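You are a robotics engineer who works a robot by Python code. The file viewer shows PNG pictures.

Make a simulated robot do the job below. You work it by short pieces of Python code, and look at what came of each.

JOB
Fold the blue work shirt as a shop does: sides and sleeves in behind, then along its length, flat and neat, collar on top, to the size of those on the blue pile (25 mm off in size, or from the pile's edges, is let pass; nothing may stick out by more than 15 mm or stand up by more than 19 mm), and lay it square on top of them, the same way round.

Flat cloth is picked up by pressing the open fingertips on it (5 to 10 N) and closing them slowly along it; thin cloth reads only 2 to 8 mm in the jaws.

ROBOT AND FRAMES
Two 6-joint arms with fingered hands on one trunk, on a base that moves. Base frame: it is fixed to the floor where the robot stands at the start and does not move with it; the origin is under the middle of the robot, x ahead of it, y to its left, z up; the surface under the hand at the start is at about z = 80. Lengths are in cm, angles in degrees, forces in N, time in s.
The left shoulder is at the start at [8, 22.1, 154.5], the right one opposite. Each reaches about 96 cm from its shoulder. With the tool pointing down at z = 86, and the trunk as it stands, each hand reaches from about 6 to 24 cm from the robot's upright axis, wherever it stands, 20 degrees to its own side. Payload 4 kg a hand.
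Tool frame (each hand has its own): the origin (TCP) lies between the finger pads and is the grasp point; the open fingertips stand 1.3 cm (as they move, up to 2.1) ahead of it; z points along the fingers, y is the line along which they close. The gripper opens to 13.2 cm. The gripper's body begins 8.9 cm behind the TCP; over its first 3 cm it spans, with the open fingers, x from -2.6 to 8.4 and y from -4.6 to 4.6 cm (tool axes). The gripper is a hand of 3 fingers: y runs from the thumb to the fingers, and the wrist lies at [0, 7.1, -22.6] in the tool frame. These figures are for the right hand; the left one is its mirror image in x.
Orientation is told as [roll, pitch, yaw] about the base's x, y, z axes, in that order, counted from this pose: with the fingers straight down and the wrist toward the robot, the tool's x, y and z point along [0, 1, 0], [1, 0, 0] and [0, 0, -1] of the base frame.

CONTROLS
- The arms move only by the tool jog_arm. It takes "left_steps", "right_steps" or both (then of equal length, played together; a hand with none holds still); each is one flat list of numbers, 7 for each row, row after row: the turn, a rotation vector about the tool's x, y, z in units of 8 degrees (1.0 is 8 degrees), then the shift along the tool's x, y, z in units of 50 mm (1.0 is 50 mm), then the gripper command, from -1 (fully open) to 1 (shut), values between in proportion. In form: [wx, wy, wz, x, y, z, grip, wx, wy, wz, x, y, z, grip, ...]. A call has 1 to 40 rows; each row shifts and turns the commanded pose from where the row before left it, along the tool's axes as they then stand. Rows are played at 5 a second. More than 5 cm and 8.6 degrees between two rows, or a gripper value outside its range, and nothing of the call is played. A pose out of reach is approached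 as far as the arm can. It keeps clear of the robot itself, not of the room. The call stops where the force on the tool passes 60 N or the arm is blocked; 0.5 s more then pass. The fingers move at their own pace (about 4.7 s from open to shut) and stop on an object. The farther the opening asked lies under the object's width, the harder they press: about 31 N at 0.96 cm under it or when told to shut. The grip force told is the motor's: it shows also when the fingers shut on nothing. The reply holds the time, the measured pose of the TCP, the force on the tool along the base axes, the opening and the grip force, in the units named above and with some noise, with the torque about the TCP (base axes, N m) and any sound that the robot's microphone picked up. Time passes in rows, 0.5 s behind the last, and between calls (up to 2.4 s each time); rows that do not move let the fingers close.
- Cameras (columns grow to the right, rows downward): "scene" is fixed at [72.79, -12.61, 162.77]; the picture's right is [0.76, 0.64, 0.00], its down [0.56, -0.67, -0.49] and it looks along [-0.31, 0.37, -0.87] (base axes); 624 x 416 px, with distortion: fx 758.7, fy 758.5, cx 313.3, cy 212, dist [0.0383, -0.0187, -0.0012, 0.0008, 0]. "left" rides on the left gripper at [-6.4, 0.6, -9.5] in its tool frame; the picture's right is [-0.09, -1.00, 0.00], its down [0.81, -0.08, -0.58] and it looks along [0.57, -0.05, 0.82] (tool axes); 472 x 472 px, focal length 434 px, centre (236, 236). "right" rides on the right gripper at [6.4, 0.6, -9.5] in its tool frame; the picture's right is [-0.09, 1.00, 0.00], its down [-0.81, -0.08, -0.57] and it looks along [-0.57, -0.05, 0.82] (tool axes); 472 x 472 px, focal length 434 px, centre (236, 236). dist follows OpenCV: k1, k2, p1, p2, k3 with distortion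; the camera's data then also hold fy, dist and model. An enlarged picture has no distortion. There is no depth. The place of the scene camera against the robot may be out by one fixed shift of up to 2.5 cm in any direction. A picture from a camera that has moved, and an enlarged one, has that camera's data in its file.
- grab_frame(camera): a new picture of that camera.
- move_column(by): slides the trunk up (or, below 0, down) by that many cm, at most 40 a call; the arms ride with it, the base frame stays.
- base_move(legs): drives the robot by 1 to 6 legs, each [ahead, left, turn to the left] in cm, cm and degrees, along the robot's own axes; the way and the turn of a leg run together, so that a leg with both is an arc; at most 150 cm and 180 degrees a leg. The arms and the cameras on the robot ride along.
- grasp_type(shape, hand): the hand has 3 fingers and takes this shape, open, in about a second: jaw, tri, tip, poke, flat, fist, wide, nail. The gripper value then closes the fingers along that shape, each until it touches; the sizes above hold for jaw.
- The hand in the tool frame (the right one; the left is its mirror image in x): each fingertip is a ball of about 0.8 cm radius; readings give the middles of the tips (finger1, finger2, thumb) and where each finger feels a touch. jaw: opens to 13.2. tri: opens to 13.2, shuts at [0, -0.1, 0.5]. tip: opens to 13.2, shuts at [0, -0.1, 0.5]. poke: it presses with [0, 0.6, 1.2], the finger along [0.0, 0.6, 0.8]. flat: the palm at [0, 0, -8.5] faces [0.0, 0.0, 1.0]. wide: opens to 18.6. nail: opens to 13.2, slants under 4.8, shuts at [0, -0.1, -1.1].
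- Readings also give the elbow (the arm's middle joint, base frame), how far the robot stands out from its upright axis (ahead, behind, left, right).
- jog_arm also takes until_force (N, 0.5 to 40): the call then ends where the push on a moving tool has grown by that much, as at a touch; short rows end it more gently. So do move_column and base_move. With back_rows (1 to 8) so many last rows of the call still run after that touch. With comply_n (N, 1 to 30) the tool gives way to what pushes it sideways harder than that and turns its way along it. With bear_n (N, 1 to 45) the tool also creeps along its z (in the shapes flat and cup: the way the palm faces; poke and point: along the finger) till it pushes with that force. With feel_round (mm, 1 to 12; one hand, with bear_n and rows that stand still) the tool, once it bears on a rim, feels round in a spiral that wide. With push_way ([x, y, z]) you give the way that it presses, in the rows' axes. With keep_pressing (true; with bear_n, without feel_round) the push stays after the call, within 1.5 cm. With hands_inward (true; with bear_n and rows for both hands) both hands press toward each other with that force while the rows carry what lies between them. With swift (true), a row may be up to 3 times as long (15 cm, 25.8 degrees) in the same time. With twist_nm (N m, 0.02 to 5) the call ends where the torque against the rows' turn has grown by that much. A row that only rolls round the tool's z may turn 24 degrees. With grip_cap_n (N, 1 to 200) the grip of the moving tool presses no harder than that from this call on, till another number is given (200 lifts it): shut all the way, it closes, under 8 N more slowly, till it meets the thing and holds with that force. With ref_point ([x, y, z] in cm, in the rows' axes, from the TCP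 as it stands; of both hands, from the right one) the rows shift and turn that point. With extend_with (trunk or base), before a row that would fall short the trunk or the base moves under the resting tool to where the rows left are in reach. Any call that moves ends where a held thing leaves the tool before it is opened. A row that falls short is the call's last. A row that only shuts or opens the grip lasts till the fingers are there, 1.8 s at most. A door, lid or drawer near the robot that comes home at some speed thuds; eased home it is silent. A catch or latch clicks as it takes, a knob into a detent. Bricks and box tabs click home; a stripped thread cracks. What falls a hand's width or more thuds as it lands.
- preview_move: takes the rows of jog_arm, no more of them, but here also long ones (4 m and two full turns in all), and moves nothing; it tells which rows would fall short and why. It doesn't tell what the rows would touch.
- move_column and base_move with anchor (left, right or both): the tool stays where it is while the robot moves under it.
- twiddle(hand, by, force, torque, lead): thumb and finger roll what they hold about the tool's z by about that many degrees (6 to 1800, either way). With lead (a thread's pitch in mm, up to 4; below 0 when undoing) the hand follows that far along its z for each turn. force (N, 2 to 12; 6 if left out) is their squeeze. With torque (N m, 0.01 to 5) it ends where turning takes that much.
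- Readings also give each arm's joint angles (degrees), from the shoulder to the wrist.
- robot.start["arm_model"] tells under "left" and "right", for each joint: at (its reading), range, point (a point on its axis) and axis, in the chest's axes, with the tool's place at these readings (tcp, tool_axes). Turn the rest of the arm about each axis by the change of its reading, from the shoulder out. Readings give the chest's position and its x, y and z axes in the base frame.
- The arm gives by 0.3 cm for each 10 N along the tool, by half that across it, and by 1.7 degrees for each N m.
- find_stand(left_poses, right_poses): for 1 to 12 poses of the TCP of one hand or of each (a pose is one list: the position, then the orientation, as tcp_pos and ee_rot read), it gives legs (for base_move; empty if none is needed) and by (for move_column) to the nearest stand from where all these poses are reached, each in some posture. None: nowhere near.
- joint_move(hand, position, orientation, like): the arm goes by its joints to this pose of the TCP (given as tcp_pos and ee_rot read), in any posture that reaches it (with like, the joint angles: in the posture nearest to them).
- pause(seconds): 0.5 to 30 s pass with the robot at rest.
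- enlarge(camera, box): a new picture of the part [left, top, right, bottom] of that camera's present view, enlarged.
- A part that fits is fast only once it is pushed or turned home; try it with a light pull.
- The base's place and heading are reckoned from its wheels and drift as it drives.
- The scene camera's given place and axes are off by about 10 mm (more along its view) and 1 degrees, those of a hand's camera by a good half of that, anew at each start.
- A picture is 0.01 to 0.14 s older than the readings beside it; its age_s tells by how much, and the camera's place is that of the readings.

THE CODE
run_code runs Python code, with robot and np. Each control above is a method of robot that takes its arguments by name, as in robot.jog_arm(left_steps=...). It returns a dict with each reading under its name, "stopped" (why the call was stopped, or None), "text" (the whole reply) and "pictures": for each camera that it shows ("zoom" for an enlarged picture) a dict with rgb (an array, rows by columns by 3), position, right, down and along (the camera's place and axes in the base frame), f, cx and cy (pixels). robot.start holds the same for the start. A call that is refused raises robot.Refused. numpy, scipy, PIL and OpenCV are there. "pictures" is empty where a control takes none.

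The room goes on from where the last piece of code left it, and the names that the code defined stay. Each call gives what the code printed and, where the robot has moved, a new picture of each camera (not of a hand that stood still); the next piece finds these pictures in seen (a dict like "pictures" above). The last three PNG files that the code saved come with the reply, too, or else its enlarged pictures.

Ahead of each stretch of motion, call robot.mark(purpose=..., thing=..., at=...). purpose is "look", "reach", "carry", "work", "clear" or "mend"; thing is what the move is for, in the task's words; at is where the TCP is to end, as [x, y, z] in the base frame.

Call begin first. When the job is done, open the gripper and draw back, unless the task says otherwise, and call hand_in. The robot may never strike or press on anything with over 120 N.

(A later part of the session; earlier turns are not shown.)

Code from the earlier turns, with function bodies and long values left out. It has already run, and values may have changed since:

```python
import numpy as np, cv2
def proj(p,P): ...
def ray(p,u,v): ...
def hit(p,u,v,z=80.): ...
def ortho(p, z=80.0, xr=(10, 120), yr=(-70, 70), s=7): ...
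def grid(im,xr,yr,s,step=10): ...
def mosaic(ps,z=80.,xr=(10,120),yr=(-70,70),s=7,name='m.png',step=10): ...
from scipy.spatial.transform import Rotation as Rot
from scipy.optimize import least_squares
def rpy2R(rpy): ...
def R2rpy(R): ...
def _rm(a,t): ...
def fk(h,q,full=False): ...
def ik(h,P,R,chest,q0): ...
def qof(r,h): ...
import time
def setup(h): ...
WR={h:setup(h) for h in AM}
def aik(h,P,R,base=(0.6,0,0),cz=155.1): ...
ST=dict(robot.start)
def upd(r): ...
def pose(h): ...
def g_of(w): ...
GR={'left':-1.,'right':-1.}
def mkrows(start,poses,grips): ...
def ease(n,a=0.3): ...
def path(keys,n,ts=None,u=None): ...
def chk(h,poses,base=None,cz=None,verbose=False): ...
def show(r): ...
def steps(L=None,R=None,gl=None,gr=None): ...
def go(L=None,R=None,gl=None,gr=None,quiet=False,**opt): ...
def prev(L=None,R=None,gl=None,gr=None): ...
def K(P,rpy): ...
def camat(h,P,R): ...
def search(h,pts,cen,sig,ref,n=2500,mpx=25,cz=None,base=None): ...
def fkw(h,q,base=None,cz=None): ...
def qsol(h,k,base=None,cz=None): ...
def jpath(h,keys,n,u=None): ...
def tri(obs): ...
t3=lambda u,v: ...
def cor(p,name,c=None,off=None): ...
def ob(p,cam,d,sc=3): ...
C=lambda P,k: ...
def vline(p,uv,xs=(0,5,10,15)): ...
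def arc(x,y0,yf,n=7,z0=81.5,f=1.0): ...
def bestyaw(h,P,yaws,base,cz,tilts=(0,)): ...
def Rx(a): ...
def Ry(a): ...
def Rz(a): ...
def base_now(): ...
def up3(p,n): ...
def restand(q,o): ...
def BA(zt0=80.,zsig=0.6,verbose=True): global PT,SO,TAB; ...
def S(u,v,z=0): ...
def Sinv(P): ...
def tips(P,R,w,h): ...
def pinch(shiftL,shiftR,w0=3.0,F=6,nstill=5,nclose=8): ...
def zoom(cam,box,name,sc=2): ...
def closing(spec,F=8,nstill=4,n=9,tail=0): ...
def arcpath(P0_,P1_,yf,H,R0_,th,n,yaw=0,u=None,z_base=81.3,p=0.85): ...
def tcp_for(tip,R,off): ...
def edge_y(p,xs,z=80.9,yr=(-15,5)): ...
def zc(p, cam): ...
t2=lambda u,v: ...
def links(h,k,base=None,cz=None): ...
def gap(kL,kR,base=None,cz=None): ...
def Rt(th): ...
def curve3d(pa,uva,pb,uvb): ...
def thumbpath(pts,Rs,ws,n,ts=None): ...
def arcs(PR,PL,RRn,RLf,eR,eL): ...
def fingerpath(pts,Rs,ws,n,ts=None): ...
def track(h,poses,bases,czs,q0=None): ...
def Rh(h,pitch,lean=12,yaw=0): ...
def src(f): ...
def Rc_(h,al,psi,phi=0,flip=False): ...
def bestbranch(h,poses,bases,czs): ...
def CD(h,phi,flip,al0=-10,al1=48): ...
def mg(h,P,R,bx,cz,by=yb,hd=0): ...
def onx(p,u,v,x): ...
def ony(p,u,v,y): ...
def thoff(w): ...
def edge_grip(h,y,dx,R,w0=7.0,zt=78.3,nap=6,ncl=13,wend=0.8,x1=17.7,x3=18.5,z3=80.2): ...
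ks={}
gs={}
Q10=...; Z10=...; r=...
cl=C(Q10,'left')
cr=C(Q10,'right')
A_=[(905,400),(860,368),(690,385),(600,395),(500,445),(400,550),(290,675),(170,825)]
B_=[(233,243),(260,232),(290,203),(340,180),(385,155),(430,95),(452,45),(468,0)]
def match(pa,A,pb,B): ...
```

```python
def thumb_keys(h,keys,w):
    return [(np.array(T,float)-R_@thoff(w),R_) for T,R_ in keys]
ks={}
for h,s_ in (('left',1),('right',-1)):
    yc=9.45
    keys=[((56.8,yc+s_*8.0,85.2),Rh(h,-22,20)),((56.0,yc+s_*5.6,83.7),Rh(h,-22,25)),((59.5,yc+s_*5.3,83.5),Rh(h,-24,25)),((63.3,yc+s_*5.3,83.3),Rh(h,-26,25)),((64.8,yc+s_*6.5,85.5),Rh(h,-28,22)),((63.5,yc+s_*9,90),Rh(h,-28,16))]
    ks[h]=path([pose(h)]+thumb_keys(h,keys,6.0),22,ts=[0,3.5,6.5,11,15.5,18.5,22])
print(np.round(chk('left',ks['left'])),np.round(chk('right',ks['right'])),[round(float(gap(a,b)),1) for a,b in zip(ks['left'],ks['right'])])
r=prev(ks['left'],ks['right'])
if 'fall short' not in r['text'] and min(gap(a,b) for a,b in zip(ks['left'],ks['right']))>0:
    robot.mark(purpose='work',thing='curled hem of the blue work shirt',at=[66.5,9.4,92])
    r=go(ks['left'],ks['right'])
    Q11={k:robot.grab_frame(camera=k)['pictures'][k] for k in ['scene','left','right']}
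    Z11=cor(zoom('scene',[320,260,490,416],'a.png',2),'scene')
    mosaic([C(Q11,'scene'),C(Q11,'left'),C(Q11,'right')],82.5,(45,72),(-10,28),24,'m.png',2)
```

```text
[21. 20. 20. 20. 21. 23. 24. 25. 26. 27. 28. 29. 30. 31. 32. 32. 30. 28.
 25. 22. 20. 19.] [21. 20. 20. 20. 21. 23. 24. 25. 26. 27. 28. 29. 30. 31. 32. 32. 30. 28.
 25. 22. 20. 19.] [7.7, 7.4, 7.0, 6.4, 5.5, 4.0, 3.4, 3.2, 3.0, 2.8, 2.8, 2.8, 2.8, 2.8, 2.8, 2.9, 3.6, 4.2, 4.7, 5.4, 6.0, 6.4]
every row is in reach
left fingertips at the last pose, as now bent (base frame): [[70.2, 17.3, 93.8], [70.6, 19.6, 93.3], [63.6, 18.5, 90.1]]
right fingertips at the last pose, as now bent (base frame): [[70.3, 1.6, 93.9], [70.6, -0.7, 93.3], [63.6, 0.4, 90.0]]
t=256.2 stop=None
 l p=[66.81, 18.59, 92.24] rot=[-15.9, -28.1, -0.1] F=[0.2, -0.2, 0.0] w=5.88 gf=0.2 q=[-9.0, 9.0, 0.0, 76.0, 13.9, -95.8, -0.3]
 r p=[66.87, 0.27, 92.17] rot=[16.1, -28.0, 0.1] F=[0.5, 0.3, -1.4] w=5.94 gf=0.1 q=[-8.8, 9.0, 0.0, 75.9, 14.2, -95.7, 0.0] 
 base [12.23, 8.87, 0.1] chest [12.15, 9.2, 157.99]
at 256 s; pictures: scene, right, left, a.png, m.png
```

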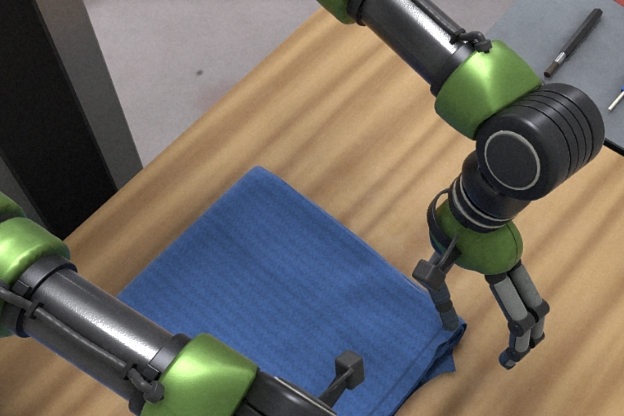

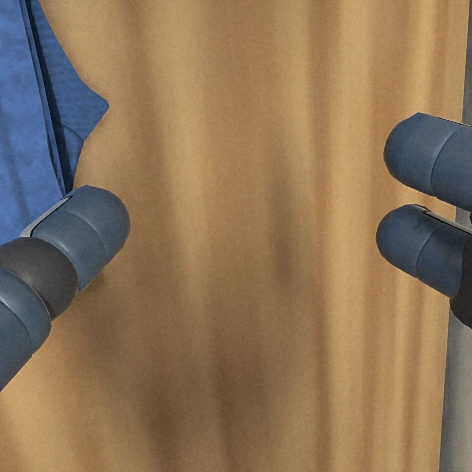

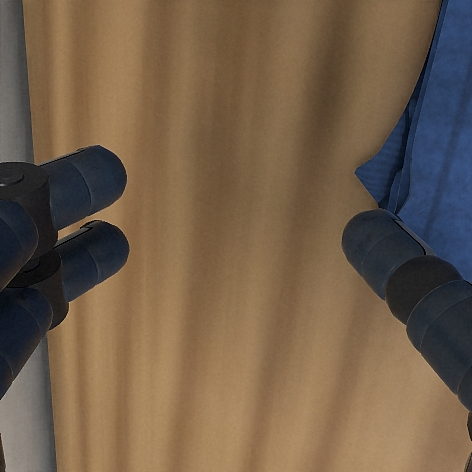

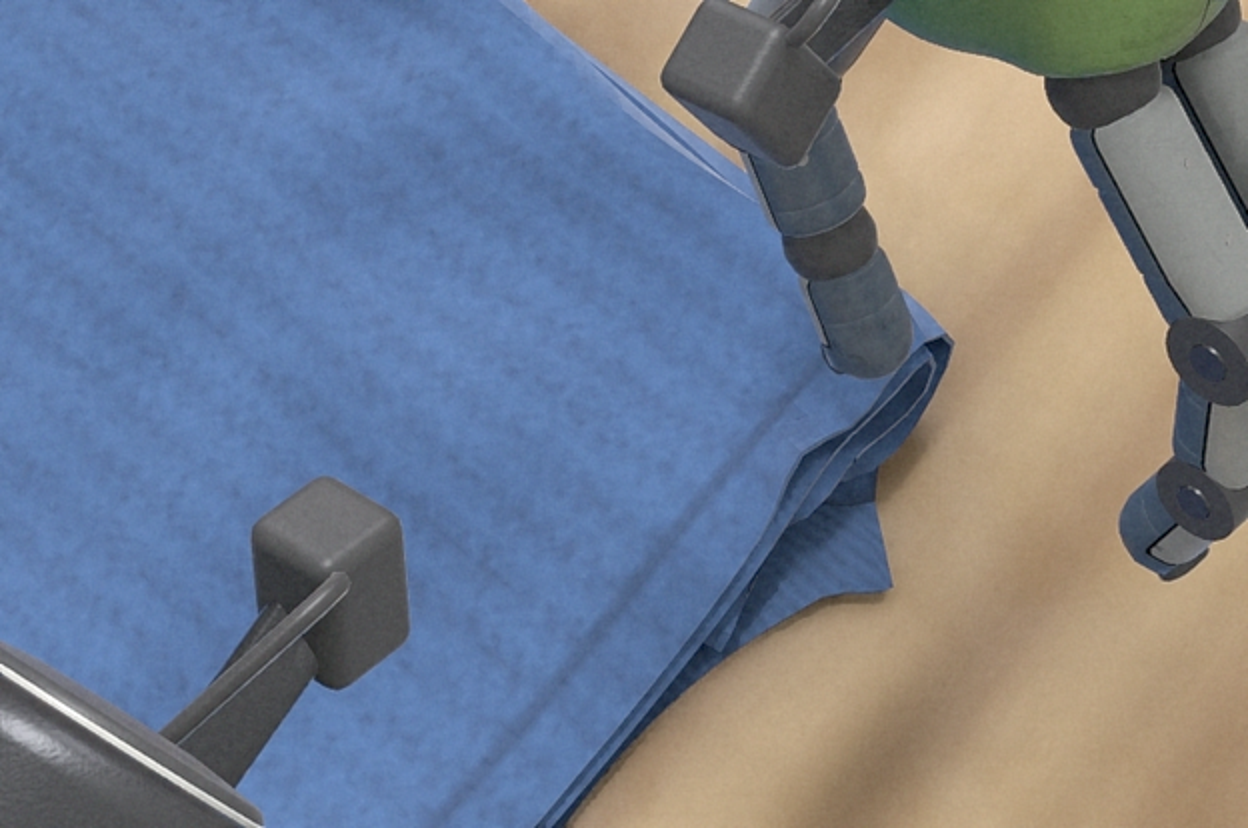

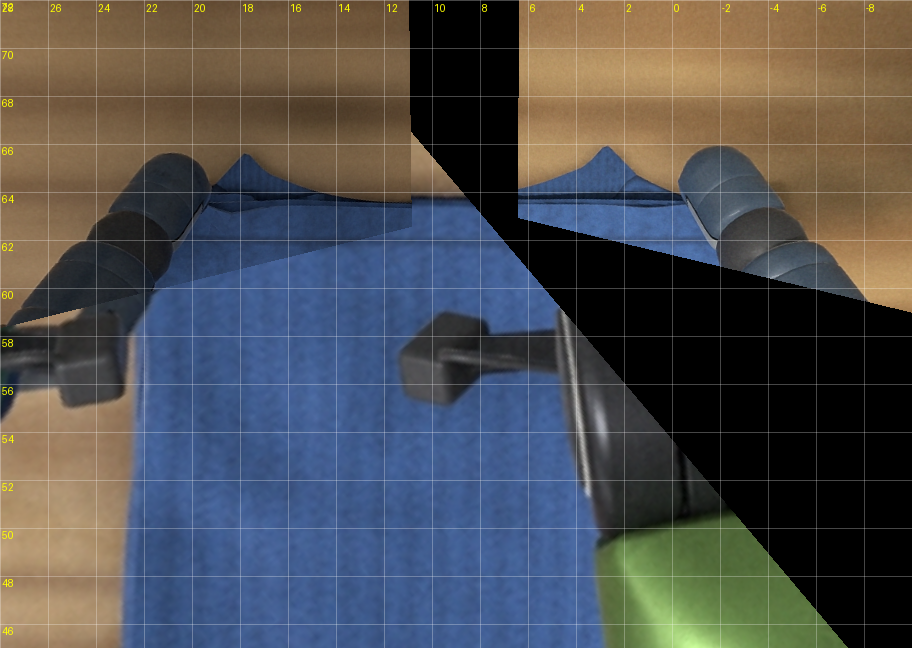

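```python
def Rd(h,al,psi,phi,flip,tw=0):
    return Rz(tw)@Rc_(h,al,psi,phi,flip)
def allsol(h,P,R,b,cz): return [(q,min(m,abs(q[4])-12)) for q,m in aik(h,P,R,b,cz-0.55)]
# stage A, left hand flipped: grip at y=yc+11
yc=9.3
for cz in (150,158):
  for b in [(-20,9,0),(-20,-5,0),(-20,-15,0),(-12,-15,0),(-12,-25,0),(-12,-25,-15),(-20,-25,0),(-20,20,0)]:
    o=[]
    for phi in (-25,-10,10):
        ss=allsol('left',[19,yc+11,81.8],Rd('left',-50,0,phi,True),b,cz)
        ss=[s_ for s_ in ss if s_[1]>0]
        o.append([(np.round(q).astype(int).tolist(),round(m)) for q,m in ss])
    print(cz,b); 
    for x in o: print('    ',x)
```

```text
150 (-20, 9, 0)
     [([-61, -10, 66, 82, 83, 109], 32), ([-61, -10, 66, -98, -83, -71], 32)]
     [([-56, -19, 75, 74, 68, 121], 47), ([-56, -19, 75, -106, -68, -59], 47)]
     [([-34, -26, 79, 40, 45, 156], 16), ([-34, -26, 79, -140, -45, -24], 24)]
150 (-20, -5, 0)
     [([-29, -24, 76, 59, 60, 122], 42), ([-29, -24, 76, -121, -60, -58], 42)]
     [([-4, -29, 80, 18, 40, 159], 13), ([-4, -29, 80, -162, -40, -21], 2)]
     [([35, -26, 79, -57, 54, -131], 40), ([35, -26, 79, 123, -54, 49], 40)]
150 (-20, -15, 0)
     [([18, -25, 76, 1, 41, 163], 9)]
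     [([43, -24, 78, -50, 49, -148], 24), ([43, -24, 78, 130, -49, 32], 34)]
     [([60, -16, 73, -77, 71, -119], 44), ([60, -16, 73, 103, -71, 61], 44)]
150 (-12, -15, 0)
     [([47, -33, 79, -37, 53, -170], 2), ([47, -33, 79, 143, -53, 10], 21)]
     [([78, -29, 81, -77, 75, -137], 29), ([78, -29, 81, 103, -75, 43], 29), ([-102, -48, 81, 107, 101, 142], 5), ([-102, -48, 81, -73, -101, -38], 5)]
     [([83, -20, 76, -90, 91, -118], 24), ([83, -20, 76, 90, -91, 62], 24), ([-97, -53, 76, 89, 90, 163], 9), ([-97, -53, 76, -91, -90, -17], 10)]
150 (-12, -25, 0)
     [([76, -23, 75, -66, 66, -149], 23), ([76, -23, 75, 114, -66, 31], 31), ([-104, -49, 75, 119, 106, 142], 3), ([-104, -49, 75, -61, -106, -38], 3)]
     [([84, -17, 74, -82, 79, -130], 23), ([84, -17, 74, 98, -79, 50], 23), ([-96, -54, 74, 103, 95, 154], 11), ([-96, -54, 74, -77, -95, -26], 11)]
     [([86, -6, 64, -92, 93, -115], 21), ([86, -6, 64, 88, -93, 65], 21), ([-94, -56, 64, -93, -90, -2], 10)]
150 (-12, -25, -15)
     [([-68, -50, 73, 100, 97, 142], 16), ([-68, -50, 73, -80, -97, -38], 16)]
     [([-66, -55, 71, 89, 90, 157], 11), ([-66, -55, 71, -91, -90, -23], 11)]
     [([-68, -56, 59, -104, -89, 3], 10)]
150 (-20, -25, 0)
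     [([50, -18, 72, -44, 48, -162], 10), ([50, -18, 72, 136, -48, 18], 28)]
     [([63, -14, 71, -69, 61, -134], 38), ([63, -14, 71, 111, -61, 46], 44)]
     [([70, -3, 61, -83, 79, -116], 36), ([70, -3, 61, 97, -79, 64], 36)]
150 (-20, 20, 0)
     [([-70, 6, 48, 87, 91, 110], 24), ([-70, 6, 48, -93, -91, -70], 24)]
     [([-69, -5, 64, 82, 78, 116], 37), ([-69, -5, 64, -98, -78, -64], 37)]
     [([-61, -16, 73, 68, 60, 136], 36), ([-61, -16, 73, -112, -60, -44], 46)]
158 (-20, 9, 0)
     [([-61, 8, 22, 80, 87, 135], 9), ([-61, 8, 22, -100, -87, -45], 9)]
     [([-56, -7, 45, 68, 74, 138], 33), ([-56, -7, 45, -112, -74, -42], 33)]
     [([-34, -14, 51, 32, 58, 168], 4), ([-34, -14, 51, -148, -58, -12], 16)]
158 (-20, -5, 0)
     [([-29, -11, 45, 52, 70, 138], 33), ([-29, -11, 45, -128, -70, -42], 33)]
     [([-4, -17, 53, 14, 55, 165], 7)]
     [([35, -14, 51, -49, 64, -146], 26), ([35, -14, 51, 131, -64, 34], 33)]
158 (-20, -15, 0)
     [([18, -12, 46, 1, 59, 164], 8)]
     [([43, -12, 50, -42, 60, -163], 9), ([43, -12, 50, 138, -60, 17], 26)]
     [([60, -4, 42, -72, 76, -138], 30), ([60, -4, 42, 108, -76, 42], 30)]
158 (-12, -15, 0)
     [([47, -20, 50, 149, -66, -1], 15)]
     [([78, -17, 53, -73, 79, -152], 20), ([78, -17, 53, 107, -79, 28], 29), ([-102, -34, 53, 109, 97, 155], 5), ([-102, -34, 53, -71, -97, -25], 5)]
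     [([83, -8, 46, -91, 91, -135], 24), ([83, -8, 46, 89, -91, 45], 24), ([-97, -36, 46, -91, -90, -3], 10)]
158 (-12, -25, 0)
     [([76, -9, 43, -61, 74, -166], 6), ([76, -9, 43, 119, -74, 14], 31), ([-104, -33, 43, 122, 98, 155], 3), ([-104, -33, 43, -58, -98, -25], 3)]
     [([84, -4, 42, -79, 82, -149], 23), ([84, -4, 42, 101, -82, 31], 23), ([-96, -37, 42, 104, 92, 168], 4), ([-96, -37, 42, -76, -92, -12], 11)]
     []
158 (-12, -25, -15)
     [([-68, -33, 40, 101, 94, 157], 15), ([-68, -33, 40, -79, -94, -23], 21)]
     [([-66, -36, 37, -91, -90, -7], 25)]
     []
158 (-20, -25, 0)
     [([50, -4, 38, 145, -63, 3], 19)]
     [([63, 0, 38, -61, 70, -154], 18), ([63, 0, 38, 119, -70, 26], 26)]
     []
158 (-20, 20, 0)
     []
     []
     [([-61, -2, 40, 59, 68, 155], 17), ([-61, -2, 40, -121, -68, -25], 28)]
at 256 s; pictures: none, as the robot has not moved
```

```python
import itertools
HW=10.9
def chain(yc):
    # centre, psi, nominal alpha, allowed alphas, allowed in-plane twists, allowed yaw twists
    return [((19,yc,81.8),0,-52,(-60,-52,-45),(0,),(0,)),
            ((24,yc,92),-3,-50,(-65,-50,-35),(-10,0,10),(0,)),
            ((32,yc-1,104),-18,-40,(-65,-50,-35,-20),(-15,0,15),(-12,0,12)),
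            ((38,yc-4,112.5),-50,-25,(-55,-35,-15,5),(-20,0,20),(-15,0,15)),
            ((39.1,-14,113.5),-90,-10,(-40,-20,0,20),(-20,0,20),(-15,0,15)),
            ((39.1,-24,113),-90,0,(-30,-15,0,15,30),(-20,0,20),(-15,0,15)),
            ((39.1,-38,101),-90,22,(5,22,40),(-12,0,12),(-10,0,10)),
            ((39.1,-50,88),-90,48,(40,48,58),(0,),(0,))]
def solve(h,b,cz,yc,phi,flip,want=18):
    sg=1 if h=='left' else -1; layers=[]
    for c,psi,a0,als,dps,tws in chain(yc):
        P=np.array(c,float)+Rz(psi)@np.array([0,sg*HW,0]); L=[]
        for al,dp,tw in itertools.product(als,dps,tws):
            R=Rd(h,al,psi,phi+dp,flip,tw)
            for q,m in allsol(h,P,R,b,cz):
                if m>2 and q[4]<0: L.append((q,m,0.02*abs(al-a0)+0.05*abs(dp)+0.05*abs(tw)+0.5*max(0,want-m),(al,dp,tw),P,R))
        if not L: return None
        layers.append(L)
    cost=np.array([l[2] for l in layers[0]]); back=[]
    for A,B in zip(layers[:-1],layers[1:]):
        D=np.abs(np.array([a[0] for a in A])[:,None]-np.array([b_[0] for b_ in B])[None]).max(2)
        T=cost[:,None]+np.where(D>75,1e3,(D/45)**2); back.append(T.argmin(0)); cost=T.min(0)+np.array([l[2] for l in B])
    i=int(cost.argmin()); c=cost[i]; idx=[i]
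    for bk in back[::-1]: i=int(bk[i]); idx.append(i)
    sol=[L[i] for L,i in zip(layers,idx[::-1])]
    return c,min(s_[1] for s_ in sol),sol
t0=time.time(); res=[]
for yc in (0,):
  for cz in (146,152):
    for b in itertools.product((-16,-10,-4),(-44,-37,-30),(-15,0,12)):
        o={}
        for h,opts in (('left',[(-20,True),(-5,True)]),('right',[(15,False),(30,False)])):
            ss=[(solve(h,b,cz,yc,ph,fl),ph) for ph,fl in opts]; ss=[s_ for s_ in ss if s_[0]]
            o[h]=min(ss,key=lambda t:t[0][0]) if ss else None
            if o[h] is None: break
        if all(o.get(h) for h in('left','right')): res.append((o['left'][0][0]+o['right'][0][0],yc,cz,b,o))
    print(time.time()-t0)
res.sort(key=lambda r:r[0])
for c,yc,cz,b,o in res[:15]: print(round(c,1),yc,cz,b,[(h,round(o[h][0][0],1),round(o[h][0][1]),o[h][1]) for h in o])
```

```text
4.246404409408569
8.270286321640015
11.4 0 146 (-10, -44, 0) [('left', np.float64(6.3), 18, -20), ('right', np.float64(5.1), 18, 30)]
15.3 0 152 (-4, -44, 12) [('left', np.float64(9.0), 14, -20), ('right', np.float64(6.3), 17, 15)]
15.5 0 152 (-10, -44, 0) [('left', np.float64(10.9), 10, -20), ('right', np.float64(4.6), 20, 15)]
15.9 0 146 (-16, -37, -15) [('left', np.float64(11.7), 8, -20), ('right', np.float64(4.2), 19, 30)]
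16.2 0 146 (-16, -44, -15) [('left', np.float64(12.4), 6, -20), ('right', np.float64(3.8), 21, 15)]
16.5 0 146 (-4, -44, 12) [('left', np.float64(6.3), 19, -20), ('right', np.float64(10.2), 18, 15)]
17.5 0 152 (-4, -44, 0) [('left', np.float64(12.6), 7, -20), ('right', np.float64(4.9), 19, 15)]
19.6 0 146 (-4, -44, 0) [('left', np.float64(12.8), 7, -20), ('right', np.float64(6.8), 18, 30)]
27.3 0 146 (-4, -37, 0) [('left', np.float64(14.3), 3, -20), ('right', np.float64(12.9), 13, 30)]
1013.2 0 152 (-10, -37, -15) [('left', np.float64(1008.8), 15, -20), ('right', np.float64(4.4), 18, 15)]
1015.7 0 152 (-10, -44, -15) [('left', np.float64(1010.3), 11, -20), ('right', np.float64(5.4), 21, 30)]
1016.3 0 146 (-10, -37, -15) [('left', np.float64(1011.7), 12, -20), ('right', np.float64(4.7), 17, 30)]
1017.9 0 152 (-4, -37, -15) [('left', np.float64(1012.7), 8, -20), ('right', np.float64(5.2), 21, 30)]
1018.4 0 146 (-10, -44, -15) [('left', np.float64(1014.1), 11, -20), ('right', np.float64(4.3), 17, 15)]
1019.7 0 152 (-4, -44, -15) [('left', np.float64(1013.8), 7, -20), ('right', np.float64(5.9), 18, 30)]
at 256 s; pictures: none, as the robot has not moved
```

```python
def links_q(h,q,k,b,cz):
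    P,R,pts=fk(h,q,True); T=lambda p:Rz(b[2])@p+np.array([b[0],b[1],cz-0.55])
    sh,el,wr=T(pts[1]),T(pts[2]),T(pts[4]); palm=k[0]+k[1]@np.array([0,0,-12]); cam=k[0]+k[1]@np.array([6.4 if h=='right' else -6.4,0.6,-10])
    o=[]
    for a,b_,ra,rb in((sh,el,6,7),(el,wr,7,6),(wr,palm,7,5),(palm,k[0],5,3),(palm,cam,3,2.5)):
        for t in np.linspace(0,1,7): o.append(np.r_[a+(b_-a)*t,ra+(rb-ra)*t])
    return np.array(o),el,wr
def gapq(qL,kL,qR,kR,b,cz):
    a,c=links_q('left',qL,kL,b,cz)[0],links_q('right',qR,kR,b,cz)[0]
    return (np.linalg.norm(a[:,None,:3]-c[None,:,:3],axis=2)-a[:,None,3]-c[None,:,3]).min()
def report(b,cz,o):
    for sL,sR in zip(o['left'][0][2],o['right'][0][2]):
        _,eL,wL=links_q('left',sL[0],sL[4:6],b,cz); _,eR,wR=links_q('right',sR[0],sR[4:6],b,cz)
        print('L',sL[3],np.round(sL[0]).astype(int),round(sL[1]),'el',np.round(eL),'wr',np.round(wL),'| R',sR[3],np.round(sR[0]).astype(int),round(sR[1]),'el',np.round(eR),'wr',np.round(wR),'gap',round(gapq(sL[0],sL[4:6],sR[0],sR[4:6],b,cz),1))
c,yc,cz,b,o=res[0]; report(b,cz,o)
t0=time.time(); res2=[]
for yc in (-2,2,6):
  for cz in (143,147,151):
    for b in itertools.product((-13,-10,-7),(-47,-43,-39),(-6,0,6)):
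        o={}
        for h,opts in (('left',[(-20,True),(-12,True)]),('right',[(12,False),(25,False)])):
            ss=[(solve(h,b,cz,yc,ph,fl),ph) for ph,fl in opts]; ss=[s_ for s_ in ss if s_[0]]
            o[h]=min(ss,key=lambda t:t[0][0]) if ss else None
            if o[h] is None: break
        if all(o.get(h) for h in('left','right')): res2.append((o['left'][0][0]+o['right'][0][0],yc,cz,b,o))
res2.sort(key=lambda r:r[0]); print(time.time()-t0)
for c,yc,cz,b,o in res2[:20]: print(round(c,1),yc,cz,b,[(h,round(float(o[h][0][0]),1),round(o[h][0][1]),o[h][1]) for h in o])
```

```text
L (-52, 0, 0) [ 89 -12  75 101 -77  49] 18 el [ -3. -26. 108.] wr [-2.  3. 89.] | R (-52, 0, 0) [-76  13  65  -2 -55  55] 31 el [  0. -54. 110.] wr [  8. -22.  99.] gap -1.8
L (-50, 0, 0) [ 77 -16  98  95 -65  68] 30 el [ -4. -28. 108.] wr [  4.   4. 100.] | R (-50, 0, 0) [-71  13  83   1 -73  53] 36 el [  2. -54. 110.] wr [ 13. -22. 110.] gap 0.2
L (-50, 0, 0) [ 62  -6 109  85 -66  91] 38 el [ -2. -22. 108.] wr [ 13.   8. 112.] | R (-35, 0, 0) [-64  23  92  12 -94  66] 21 el [  6. -50. 113.] wr [ 20. -21. 124.] gap 6.5
L (-35, 0, 0) [ 47  18 104  74 -90 106] 25 el [  8. -11. 111.] wr [ 29.  12. 126.] | R (-15, 0, 0) [-62  32  95  16 -94 103] 21 el [  8. -46. 116.] wr [ 22. -20. 133.] gap 2.6
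L (-40, 0, 15) [ 31  18 102  83 -95 105] 20 el [ 11. -14. 111.] wr [ 38.   2. 125.] | R (0, 0, 0) [-67  27 103  -5 -82 144] 28 el [  6. -47. 114.] wr [ 17. -21. 133.] gap -2.6
L (0, -20, 0) [  7  11 122  45 -96  88] 19 el [  8. -21. 109.] wr [ 36. -17. 130.] | R (0, 0, 0) [-61  15 121  -1 -88 139] 26 el [  4. -54. 110.] wr [ 17. -31. 132.] gap -5.5
L (22, 0, 0) [-21  19  98  12 -95 104] 20 el [ 12. -28. 111.] wr [ 42. -39. 123.] | R (22, 0, 0) [-36 -21 129  37 -50 113] 18 el [-10. -72. 109.] wr [ 17. -52. 116.] gap -0.3
L (40, 0, 0) [-39  34  49  -8 -70 118] 37 el [ 16. -37. 117.] wr [ 42. -58. 109.] | R (40, 0, 0) [  6 -26 102  88 -72  55] 40 el [-15. -65. 110.] wr [ 17. -68.  98.] gap 7.9
54.73582935333252
10.6 2 143 (-13, -47, 0) [('left', 6.1, 19, -20), ('right', 4.5, 20, 25)]
10.7 6 143 (-13, -47, 0) [('left', 6.1, 19, -20), ('right', 4.5, 20, 25)]
10.9 6 143 (-13, -43, 0) [('left', 6.5, 17, -20), ('right', 4.4, 17, 12)]
10.9 2 147 (-10, -43, 0) [('left', 6.3, 18, -20), ('right', 4.6, 19, 25)]
10.9 2 147 (-10, -47, 6) [('left', 6.3, 19, -20), ('right', 4.7, 18, 12)]
11.0 -2 147 (-13, -47, 0) [('left', 6.3, 19, -20), ('right', 4.7, 21, 25)]
11.0 6 147 (-10, -43, 0) [('left', 6.3, 18, -20), ('right', 4.6, 19, 25)]
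11.0 2 147 (-13, -47, 0) [('left', 6.2, 19, -20), ('right', 4.7, 25, 25)]
11.2 6 143 (-13, -39, -6) [('left', 7.1, 16, -20), ('right', 4.0, 18, 25)]
11.2 6 143 (-13, -47, 6) [('left', 6.3, 21, -20), ('right', 4.9, 18, 25)]
11.3 -2 147 (-10, -47, 0) [('left', 6.3, 18, -20), ('right', 4.9, 20, 25)]
11.3 2 143 (-13, -47, 6) [('left', 6.3, 21, -20), ('right', 4.9, 18, 25)]
11.3 2 147 (-10, -47, 0) [('left', 6.3, 18, -20), ('right', 5.0, 22, 25)]
11.3 -2 143 (-13, -47, 0) [('left', 6.1, 19, -20), ('right', 5.2, 20, 25)]
11.3 2 143 (-10, -47, 0) [('left', 6.4, 17, -20), ('right', 5.0, 18, 25)]
11.4 2 143 (-13, -39, -6) [('left', 6.7, 17, -20), ('right', 4.7, 18, 25)]
11.4 2 147 (-13, -43, -6) [('left', 7.4, 16, -20), ('right', 4.0, 18, 12)]
11.4 6 143 (-10, -47, 0) [('left', 6.4, 17, -20), ('right', 5.0, 18, 25)]
11.4 -2 147 (-10, -47, 6) [('left', 6.3, 19, -20), ('right', 5.1, 19, 25)]
11.5 -2 147 (-13, -43, -6) [('left', 7.0, 17, -20), ('right', 4.4, 19, 25)]
at 256 s; pictures: none, as the robot has not moved
```

```python
def pickq(h,P,R,b,cz,qref):
    ss=aik(h,P,R,b,cz-0.55)
    ss=[s_ for s_ in ss if s_[0][4]<0]
    if not ss: return None,-60
    q,m=min(ss,key=lambda t:np.abs(t[0]-qref).sum()); return q,min(m,abs(q[4])-12)
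def reach_excess(h,P,R,b,cz):
    Rb=Rz(b[2]); W=Rb.T@(P+R@WR[h][0]-np.array([b[0],b[1],cz-0.55]))-np.array([7.4,22.08*(1 if h=='left' else -1),0.05]); return np.linalg.norm(W)
def build(x,two=False):
    b=tuple(x[0:3]); cz=x[3]; yc=x[4]; ph={'left':x[5],'right':x[6]}
    dv=x[7:7+48].reshape(8,2,3); dc=x[55:55+12].reshape(3,4)
    out=[]
    for i,(c,psi,a0,_,_,_) in enumerate(chain(yc)):
        c=np.array(c,float)
        if 1<=i<=3: c=c+dc[i-1,:3]; psi=psi+dc[i-1,3]
        k={}
        for j,h in enumerate(('left','right')):
            P=c+Rz(psi)@np.array([0,(1-2*j)*HW,0]); k[h]=(P,Rd(h,a0+dv[i,j,0],psi,ph[h]+dv[i,j,1],h=='left',dv[i,j,2]))
        out.append(k)
    return b,cz,out
c,yc,cz,b,o=res[0]; QREF={h:[s_[0] for s_ in o[h][0][2]] for h in o}
SIG=np.array([[6,.5,3],[15,10,8],[22,15,12],[28,20,15],[28,20,15],[25,20,15],[16,12,10],[7,3,4]],float)
def evalx(x,verbose=False):
    b,cz,ks=build(x); r=[]; qs=[]
    for i,k in enumerate(ks):
        q={};m={}
        for h in k:
            D=reach_excess(h,*k[h],b,cz); q[h],m[h]=pickq(h,*k[h],b,cz,QREF[h][i])
            r.append(max(0,D-69.5)*2); r.append(max(0,16-m[h])/3)
            if q[h] is None: q[h]=QREF[h][i]
        g=gapq(q['left'],k['left'],q['right'],k['right'],b,cz); r.append(max(0,3.5-g)*1.2); qs.append(np.r_[q['left'],q['right']])
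        if verbose: print(i,np.round(k['left'][0]),np.round(q['left']).astype(int),round(m['left']),np.round(k['right'][0]),np.round(q['right']).astype(int),round(m['right']),'gap',round(g,1))
    dv=x[7:55].reshape(8,2,3); r+=list((dv/SIG[:,None,:]).ravel()*0.8)
    r+=list((x[55:].reshape(3,4)/np.array([5,6,2,12])).ravel()*0.6)
    r+=[x[5]/22,(x[6]-12)/22,x[2]/25,(x[4]-9)/12,max(0,x[0]+8)/1.5,max(0,x[3]-157)]
    r+=list((np.diff(np.array(qs),axis=0)/90).ravel())
    return np.array(r)
sols=[]
for init in ([-10,-44,0,147,4,-20,25],[-10,-37,0,148,12,-15,20]):
    x0=np.r_[init,np.zeros(60)]
    for i in range(8):
        for j,h in enumerate(('left','right')):
            al,dp,tw=o[h][0][2][i][3]; x0[7+i*6+j*3:10+i*6+j*3]=[al-chain(0)[i][2],dp,tw]
    t0=time.time(); s=least_squares(evalx,x0,diff_step=None,x_scale=np.r_[np.ones(7)*3,np.ones(60)*8],max_nfev=25)
    print(round(time.time()-t0),round(s.cost,2),np.round(s.x[:7],1)); evalx(s.x,True); print(np.round(s.x[7:55].reshape(8,6)).astype(int)); print(np.round(s.x[55:].reshape(3,4))); sols.append(s.x)
```

```text
17 4.54 [-18.5 -40.4   0.6 133.6   6.6 -25.9  26.4]
0 [19. 17. 82.] [ 68 -15 100 100 -50  64] 38 [19. -4. 82.] [-68  21  76   1 -76  49] 39 gap 3.4
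1 [25. 19. 92.] [ 62  -8 111  83 -49  89] 36 [23. -3. 92.] [-66  29  81   0 -89  53] 26 gap 5.2
2 [ 37.  18. 104.] [ 53  14 108  68 -64 111] 39 [ 28.  -2. 104.] [-62  44  77   5 -99  68] 16 gap 6.2
3 [ 47.  10. 112.] [ 41  36  97  69 -86 112] 29 [ 29.  -4. 112.] [-58  52  80  14 -99 102] 16 gap 3.5
4 [ 50. -14. 114.] [ 24  37  89  91 -93 106] 22 [ 28. -14. 114.] [-51  41 105  14 -97 139] 18 gap 3.3
5 [ 50. -24. 113.] [ 10  37 100  69 -99 106] 16 [ 28. -24. 113.] [-40  29 125  26 -98 138] 17 gap 3.4
6 [ 50. -38. 101.] [-17  37  90  26 -99 105] 16 [ 28. -38. 101.] [-12  -1 131  61 -79 116] 16 gap 3.4
7 [ 50. -50.  88.] [-39  48  43 -12 -74 110] 31 [ 28. -50.  88.] [ 15 -13 110  90 -84  80] 31 gap 5.5
[[  1   0   0   1   0   0]
 [  0   1   0   0   0   0]
 [ -4   0  -1   0   3  -1]
 [ -8  -1   0   7   5  -1]
 [-36  -3   0  15  -3   3]
 [-23  -6  -5  14  -1   4]
 [-13   3  -2  10  -2   3]
 [ -5  -1  -1  -1   0   0]]
[[ 0.  1. -0. -2.]
 [ 0.  3. -0. -4.]
 [-0.  0. -0. -2.]]
19 4.68 [-18.4 -41.    1.  133.4   8.3 -24.4  29.3]
0 [19. 19. 82.] [ 70 -11  97  98 -53  67] 37 [19. -3. 82.] [-68  23  73   2 -73  47] 39 gap 3.4
1 [25. 20. 92.] [ 63  -4 108  82 -52  91] 39 [23. -2. 92.] [-66  30  78   2 -86  51] 29 gap 5.2
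2 [ 36.  19. 104.] [ 53  16 108  67 -67 113] 39 [ 28.  -2. 104.] [-61  45  76   6 -99  67] 16 gap 6.4
3 [ 46.  11. 112.] [ 42  36  96  69 -87 113] 28 [ 29.  -3. 112.] [-58  52  79  14 -99 100] 16 gap 3.6
4 [ 50. -14. 114.] [ 24  37  88  92 -93 105] 22 [ 28. -14. 114.] [-51  39 107  14 -95 139] 20 gap 3.3
5 [ 50. -24. 113.] [ 10  37 100  69 -98 109] 17 [ 28. -24. 113.] [-41  28 126  25 -95 138] 20 gap 3.4
6 [ 50. -38. 101.] [-17  37  90  26 -99 105] 16 [ 28. -38. 101.] [-12  -2 131  62 -78 115] 16 gap 3.4
7 [ 50. -50.  88.] [-39  48  43 -11 -75 110] 31 [ 28. -50.  88.] [ 14 -15 112  90 -81  78] 34 gap 6.1
[[  0   0   0   1   0   0]
 [  0   0   0   0   0   0]
 [ -3   0  -1   0   0  -1]
 [ -8  -2   0   6   3   0]
 [-36  -5   0  17  -4   3]
 [-25  -5  -2  16  -3   4]
 [-13   2  -2  11  -4   5]
 [ -5  -1  -1  -1   0   0]]
[[ 0.  1. -0. -2.]
 [ 0.  1. -0. -3.]
 [-0. -1. -0. -0.]]
at 256 s; pictures: none, as the robot has not moved
```

```python
XS=sols[0]; bP,czP,KS=build(XS)
def rot_poses(y0,dyaw,n=25,c0=(47.0,9.3),c1=(35.5,8.5),z=81.3):
    out=[]
    for u in np.linspace(0,1,n):
        a=min(1,u/0.85); s_=np.clip((u-0.55)/0.45,0,1)
        c=np.array(c0)+(np.array(c1)-np.array(c0))*s_
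        out.append((np.r_[c,z],rpy2R([0,0,y0+dyaw*a])))
    return out
for h in ('right','left'):
    for y0,dy in ((-90,181),(90,-179)):
        ps=rot_poses(y0,dy); Q,M=track(h,ps,[base_now()]*25,[ST['chest position'][2]]*25)
        print(h,y0,np.round(M).astype(int),np.round(Q[0]),np.round(Q[-1]))
```

```text
right -90 [43 50 47 42 37 32 28 24 21 18 15 14 12 11 10 10  9  9 10 11 13 13 12 12
 11] [-29.  -5.  73.  43. -55.  98.] [ -61.   -3.   71.  -19. -104.  -29.]
right 90 [18 16 14 13 12 11 11 11 12 13 15 17 19 22 26 30 35 41 47 49 42 38 37 36
 35] [-47.  10.  56. -26. -97. -39.] [-42. -19.  86.  42. -47. 107.]
left -90 [19 16 14 13 12 11 11 11 12 13 15 17 20 23 27 31 36 42 49 47 40 36 35 33
 32] [-47.  10.  56. -26. -96. -39.] [-45. -18.  85.  41. -44. 112.]
left 90 [44 50 47 42 37 32 28 24 21 18 16 14 12 12 10 10  9 10 10 11 12 12 12 11
 11] [-29.  -5.  73.  43. -56.  97.] [ -62.   -1.   69.  -18. -104.  -26.]
at 256 s; pictures: none, as the robot has not moved
```

```python
def rebase(k,b0,cz0,b1,cz1):
    Rb=Rz(b1[2]-b0[2]); P=Rb@(k[0]-np.array([b0[0],b0[1],cz0]))+np.array([b1[0],b1[1],cz1]); return P,Rb@k[1]
PRE={h:(KS[0][h][0]+np.array([-9.5,0,2.0]),KS[0][h][1]) for h in('left','right')}
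kL=rebase(PRE['left'],bP,czP,base_now(),ST['chest position'][2]); print(np.round(kL[0],1),np.round(R2rpy(kL[1])),np.round(qsol('left',kL)))
robot.mark(purpose='reach',thing='folded blue work shirt',at=[47,9.3,81.5])
r=upd(robot.grasp_type(shape='wide',hand='right')); GR['right']=-1.0; show(r); print(r['right_fingertips'])
kR=K([47.0,9.3,86.0],[0,0,90])
pR=jpath('right',[K([56,5,92],[5,-8,45]),kR],20); pL=jpath('left',[K([66,36,101],[-12,-40,30]),kL],20)
FTW=np.array(r['right_fingertips'])
for a,b_ in zip(pL,pR): print(np.round(a[0]),np.round(b_[0]),'low tip',round(min((b_[0]+b_[1]@t_)[2] for t_ in FTW),1),round(gap(a,b_),1))
r=prev(pL,pR)
```

```text
[ 40.5  66.9 108.2] [-26.  51. 180.] [ 88. -18. 106.  95. -69.  70.]
t=257.1 stop=None
 l p=[66.8, 18.61, 92.24] rot=[-15.9, -28.1, -0.1] F=[0.3, -0.2, 0.0] w=5.88 gf=0.0 q=[-9.0, 9.0, 0.0, 76.1, 13.9, -95.8, -0.3]
 r p=[66.87, 0.26, 92.17] rot=[16.1, -28.0, 0.1] F=[0.5, 0.4, -1.4] w=18.36 gf=0.1 q=[-8.8, 9.0, 0.0, 76.0, 14.2, -95.7, 0.0] 
 base [12.23, 8.87, 0.1] chest [12.16, 9.2, 157.99]
[[1.28, 10.01, -1.11], [-1.17, 10.05, -1.18], [0.02, -10.09, -1.3]]
[67. 20. 93.] [66.  0. 92.] low tip 88.7 7.6
[68. 23. 95.] [66.  1. 92.] low tip 89.0 9.4
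[68. 26. 97.] [64.  1. 92.] low tip 89.4 12.2
[ 68.  30. 100.] [63.  2. 92.] low tip 89.8 15.5
[ 67.  34. 101.] [62.  2. 92.] low tip 90.3 18.8
[ 65.  38. 100.] [60.  3. 92.] low tip 90.7 21.6
[62. 42. 99.] [59.  3. 92.] low tip 91.1 24.1
[60. 45. 98.] [58.  4. 92.] low tip 91.5 26.3
[57. 47. 97.] [57.  4. 92.] low tip 91.7 27.0
[55. 49. 97.] [56.  5. 92.] low tip 91.9 26.1
[53. 50. 96.] [56.  5. 92.] low tip 91.9 25.1
[51. 51. 96.] [55.  6. 92.] low tip 91.7 23.8
[49. 53. 96.] [54.  7. 91.] low tip 91.4 22.3
[48. 54. 97.] [53.  7. 90.] low tip 91.0 20.7
[47. 56. 98.] [51.  8. 90.] low tip 90.4 19.0
[ 47.  58. 100.] [50.  8. 89.] low tip 89.7 17.0
[ 45.  61. 102.] [49.  9. 88.] low tip 88.9 15.3
[ 44.  63. 105.] [48.  9. 87.] low tip 88.2 14.0
[ 42.  66. 107.] [47.  9. 86.] low tip 87.5 12.9
[ 40.  67. 108.] [47.  9. 86.] low tip 87.1 12.2
right hand would fall short: row 9, 10, 11, 12, 13 (row 9: joint 5 at its end (1 is at the shoulder); short by 0.6 cm and 2.0 degrees; another posture of the arm reaches the last pose; with extend_with the robot looks for a place from which the rows are in reach)
left fingertips at the last pose, as now bent (base frame): [[38.1, 68.2, 105.4], [38.8, 66.0, 104.7], [43.1, 67.0, 111.1]]
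right fingertips at the last pose, as now bent (base frame): [[45.9, 19.5, 87.1], [48.3, 19.5, 87.2], [47.0, -0.7, 87.3]]
at 257 s; pictures: scene, right
```

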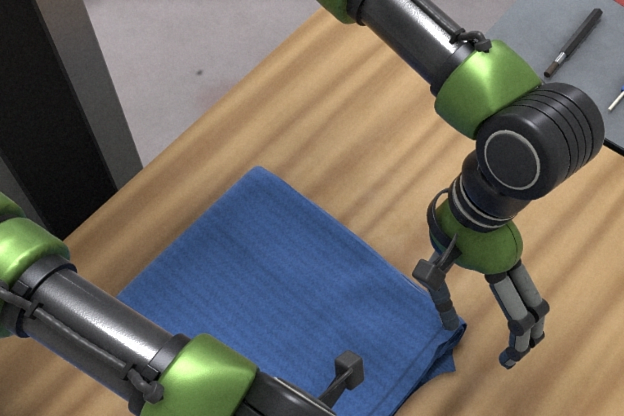

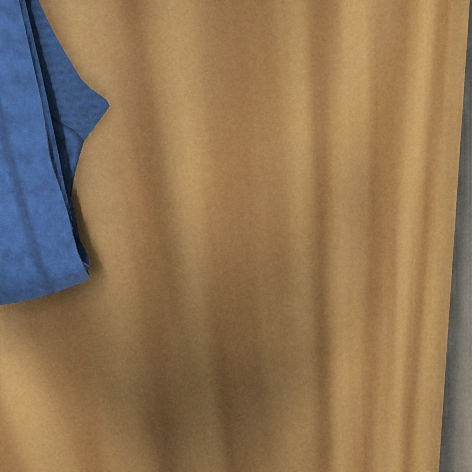

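```python
kR=K([47.0,9.3,85.0],[0,0,90])
pR=jpath('right',[kR],18); pL=jpath('left',[kL],18)
lows=[]
for a,b_ in zip(pL,pR):
    lows.append(min((b_[0]+b_[1]@t_)[2] for t_ in FTW)); print(np.round(a[0]),np.round(b_[0]),'low tip',round(lows[-1],1),round(gap(a,b_),1))
try:
    r=prev(pL,pR)
    if 'fall short' not in r['text'] and min(lows)>85.6:
        robot.mark(purpose='reach',thing='folded blue work shirt',at=[47,9.3,85])
        r=go(pL,pR)
        Q12={k:robot.grab_frame(camera=k)['pictures'][k] for k in ['scene','left','right']}
        mosaic([C(Q12,'scene')],82.5,(20,72),(-12,32),16,'m.png',5)
except robot.Refused as e: print(e)
```

```text
[67. 20. 92.] [66.  1. 92.] low tip 88.3 7.6
[67. 23. 93.] [66.  2. 91.] low tip 87.9 9.6
[68. 26. 93.] [65.  3. 91.] low tip 87.4 12.6
[68. 30. 93.] [63.  4. 90.] low tip 86.9 16.4
[67. 34. 94.] [62.  5. 90.] low tip 86.5 20.6
[67. 38. 95.] [61.  6. 89.] low tip 86.1 23.4
[65. 42. 95.] [59.  6. 88.] low tip 85.8 26.2
[64. 45. 96.] [58.  7. 88.] low tip 85.6 26.6
[62. 49. 97.] [57.  8. 87.] low tip 85.4 25.7
[60. 52. 98.] [55.  8. 87.] low tip 85.3 24.6
[58. 55. 99.] [54.  9. 87.] low tip 85.3 23.2
[ 55.  58. 101.] [53.  9. 86.] low tip 85.3 21.7
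[ 52.  60. 102.] [51.  9. 86.] low tip 85.4 20.0
[ 49.  62. 103.] [50.  9. 86.] low tip 85.5 18.2
[ 46.  64. 105.] [49.  9. 85.] low tip 85.7 16.3
[ 44.  66. 106.] [48.  9. 85.] low tip 86.0 14.5
[ 42.  66. 108.] [47.  9. 85.] low tip 86.2 13.1
[ 40.  67. 108.] [47.  9. 85.] low tip 86.1 12.3
every row is in reach
left fingertips at the last pose, as now bent (base frame): [[38.1, 68.2, 105.4], [38.8, 66.0, 104.7], [43.1, 67.0, 111.1]]
right fingertips at the last pose, as now bent (base frame): [[45.8, 19.5, 86.1], [48.2, 19.5, 86.2], [47.0, -0.7, 86.3]]
at 257 s; pictures: scene
```

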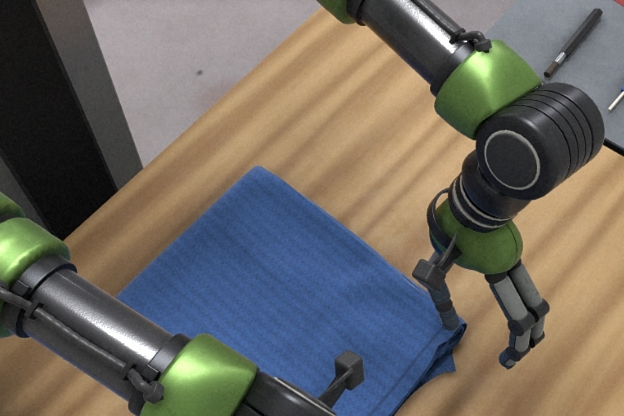

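```python
kR=K([47.0,9.3,86.5],[0,0,90])
pR=jpath('right',[kR],18); pL=jpath('left',[kL],18)
lows=[min((b_[0]+b_[1]@t_)[2] for t_ in FTW) for b_ in pR]; print(np.round(lows,1))
r=prev(pL,pR)
if 'fall short' not in r['text'] and min(lows)>85.6:
    robot.mark(purpose='reach',thing='folded blue work shirt',at=[47,9.3,86.5])
    r=go(pL,pR)
    Q12={k:robot.grab_frame(camera=k)['pictures'][k] for k in ['scene','left','right']}
    mosaic([C(Q12,'scene')],82.5,(20,72),(-12,32),16,'m.png',5)
```

```text
[88.3 88.  87.6 87.2 86.9 86.6 86.4 86.2 86.1 86.1 86.2 86.3 86.5 86.8
 87.1 87.4 87.6 87.6]
every row is in reach
left fingertips at the last pose, as now bent (base frame): [[38.1, 68.2, 105.4], [38.8, 66.0, 104.7], [43.1, 67.0, 111.1]]
right fingertips at the last pose, as now bent (base frame): [[45.8, 19.5, 87.6], [48.2, 19.5, 87.7], [47.0, -0.7, 87.8]]
Traceback (most recent call last):
  File "code128", line 7, in <module>
    r=go(pL,pR)
  File "code6", line 58, in go
    r=robot.jog_arm(**kw,**opt); upd(r)
Refused: row 3 steps farther than a row can; nothing moved
at 257 s; pictures: scene
```

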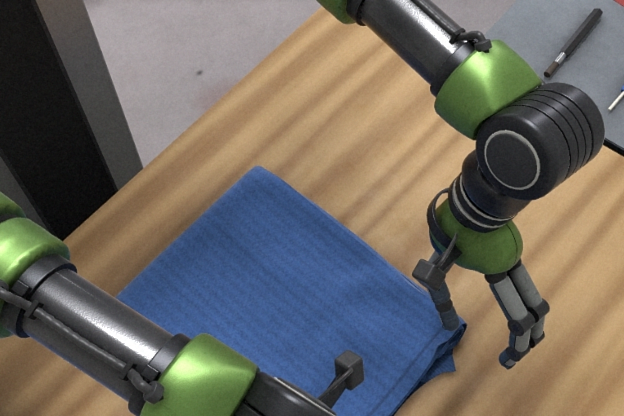

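```python
def maxstep(h,ps):
    ps=[pose(h)]+list(ps)
    return max(np.linalg.norm(a[0]-b[0]) for a,b in zip(ps[:-1],ps[1:])),max(np.degrees(Rot.from_matrix(a[1].T@b[1]).magnitude()) for a,b in zip(ps[:-1],ps[1:]))
for n in range(20,41):
    pR=jpath('right',[kR],n,u=ease(n,0.2)); pL=jpath('left',[kL],n,u=ease(n,0.2))
    if max(maxstep('left',pL)[1],maxstep('right',pR)[1])<8.2: break
print(n,maxstep('left',pL),maxstep('right',pR))
r=prev(pL,pR)
if 'fall short' not in r['text']:
    robot.mark(purpose='reach',thing='folded blue work shirt',at=[47,9.3,86.5])
    r=go(pL,pR)
    Q12={k:robot.grab_frame(camera=k)['pictures'][k] for k in ['scene','left','right']}
    mosaic([C(Q12,'scene')],82.5,(20,72),(-12,32),16,'m.png',5)
```

```text
26 (np.float64(2.6954731639951675), np.float64(8.142767463033808)) (np.float64(1.1795546773095313), np.float64(3.9027874399703313))
every row is in reach
left fingertips at the last pose, as now bent (base frame): [[38.1, 68.2, 105.4], [38.8, 66.1, 104.7], [43.1, 67.0, 111.1]]
right fingertips at the last pose, as now bent (base frame): [[45.8, 19.5, 87.6], [48.2, 19.5, 87.7], [47.0, -0.7, 87.8]]
t=263.6 stop=None
 l p=[40.4, 66.85, 108.33] rot=[-25.8, 51.4, 179.8] F=[0.1, 2.5, -1.9] w=5.88 gf=0.1 q=[89.1, -18.4, 0.0, 105.2, 95.6, -70.4, 69.3]
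 r p=[47.07, 9.47, 86.55] rot=[-0.2, 0.2, 89.7] F=[0.3, -0.3, -0.3] w=18.6 gf=0.1 q=[-47.1, 5.9, 0.0, 70.1, -27.0, -106.0, -42.7] 
 base [12.23, 8.87, 0.1] chest [11.96, 9.33, 157.99]
at 264 s; pictures: scene, right, left, m.png
```

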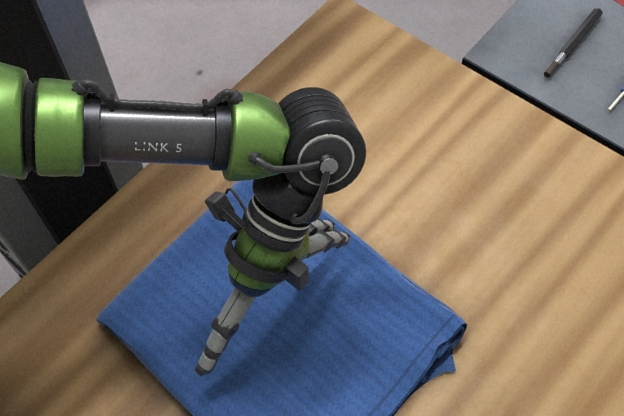

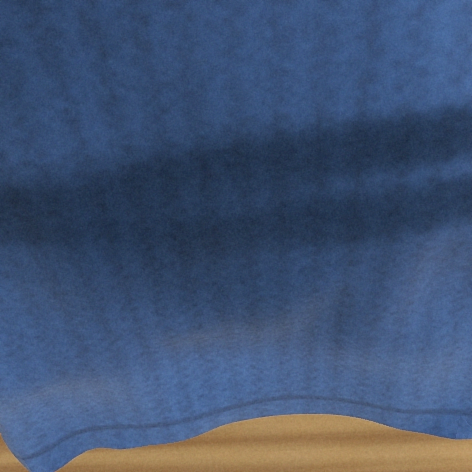

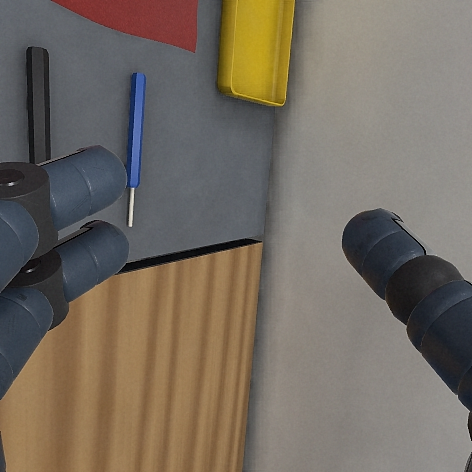

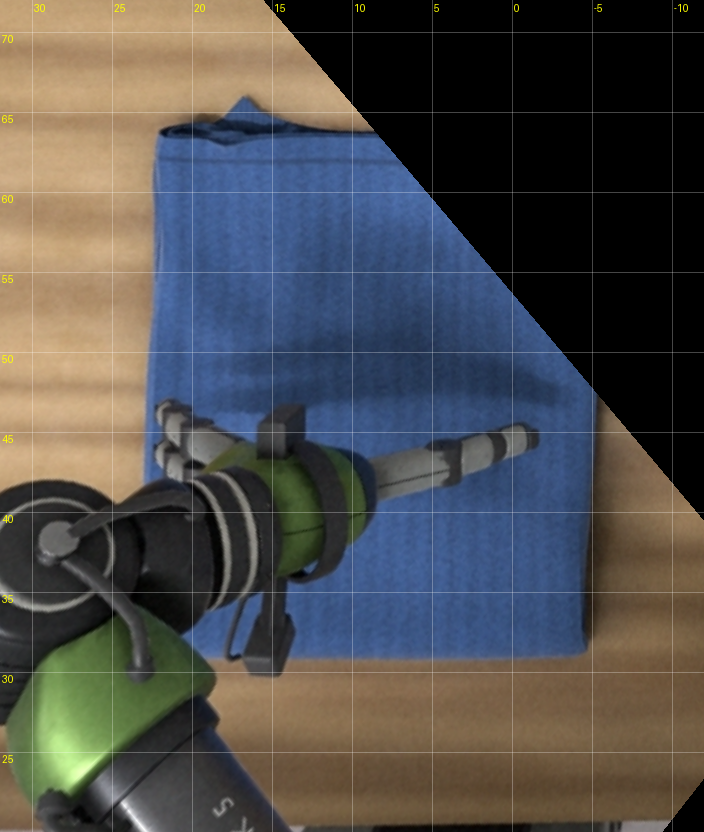

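```python
robot.mark(purpose='reach',thing='folded blue work shirt',at=[47.2,9.1,81.2])
R_=rpy2R([0,0,90]); ps=[(np.array([47.2,9.1,z_]),R_) for z_ in (85.5,84.3,83.2,82.5,82.0,81.6,81.3,81.0,80.7,80.4)]
r=go(None,ps,until_force=6)
print(r['right_moment'],r['right_fingertips'],[l for l in r['text'].split('\n') if 'touch' in l or 'feel' in l])
Q13={k:robot.grab_frame(camera=k)['pictures'][k] for k in ['scene','right']}
```

```text
t=267.0 stop=None
 l p=[40.4, 66.85, 108.34] rot=[-25.8, 51.4, 179.8] F=[0.4, 2.9, -1.9] w=5.88 gf=0.0 q=[89.1, -18.4, 0.0, 105.2, 95.7, -70.4, 69.3]
 r p=[47.14, 9.11, 80.45] rot=[0.2, -0.1, 90.1] F=[0.6, -0.1, 2.7] w=18.6 gf=0.1 q=[-46.5, 11.0, 0.0, 52.1, -26.1, -94.0, -38.0] 
 base [12.23, 8.87, 0.1] chest [11.95, 9.34, 157.99]
[0.04, 0.1, -0.03] [[1.21, 10.33, -1.29], [-1.18, 10.27, -1.3], [0.02, -10.32, -1.52]] []
at 267 s; pictures: scene, right
```

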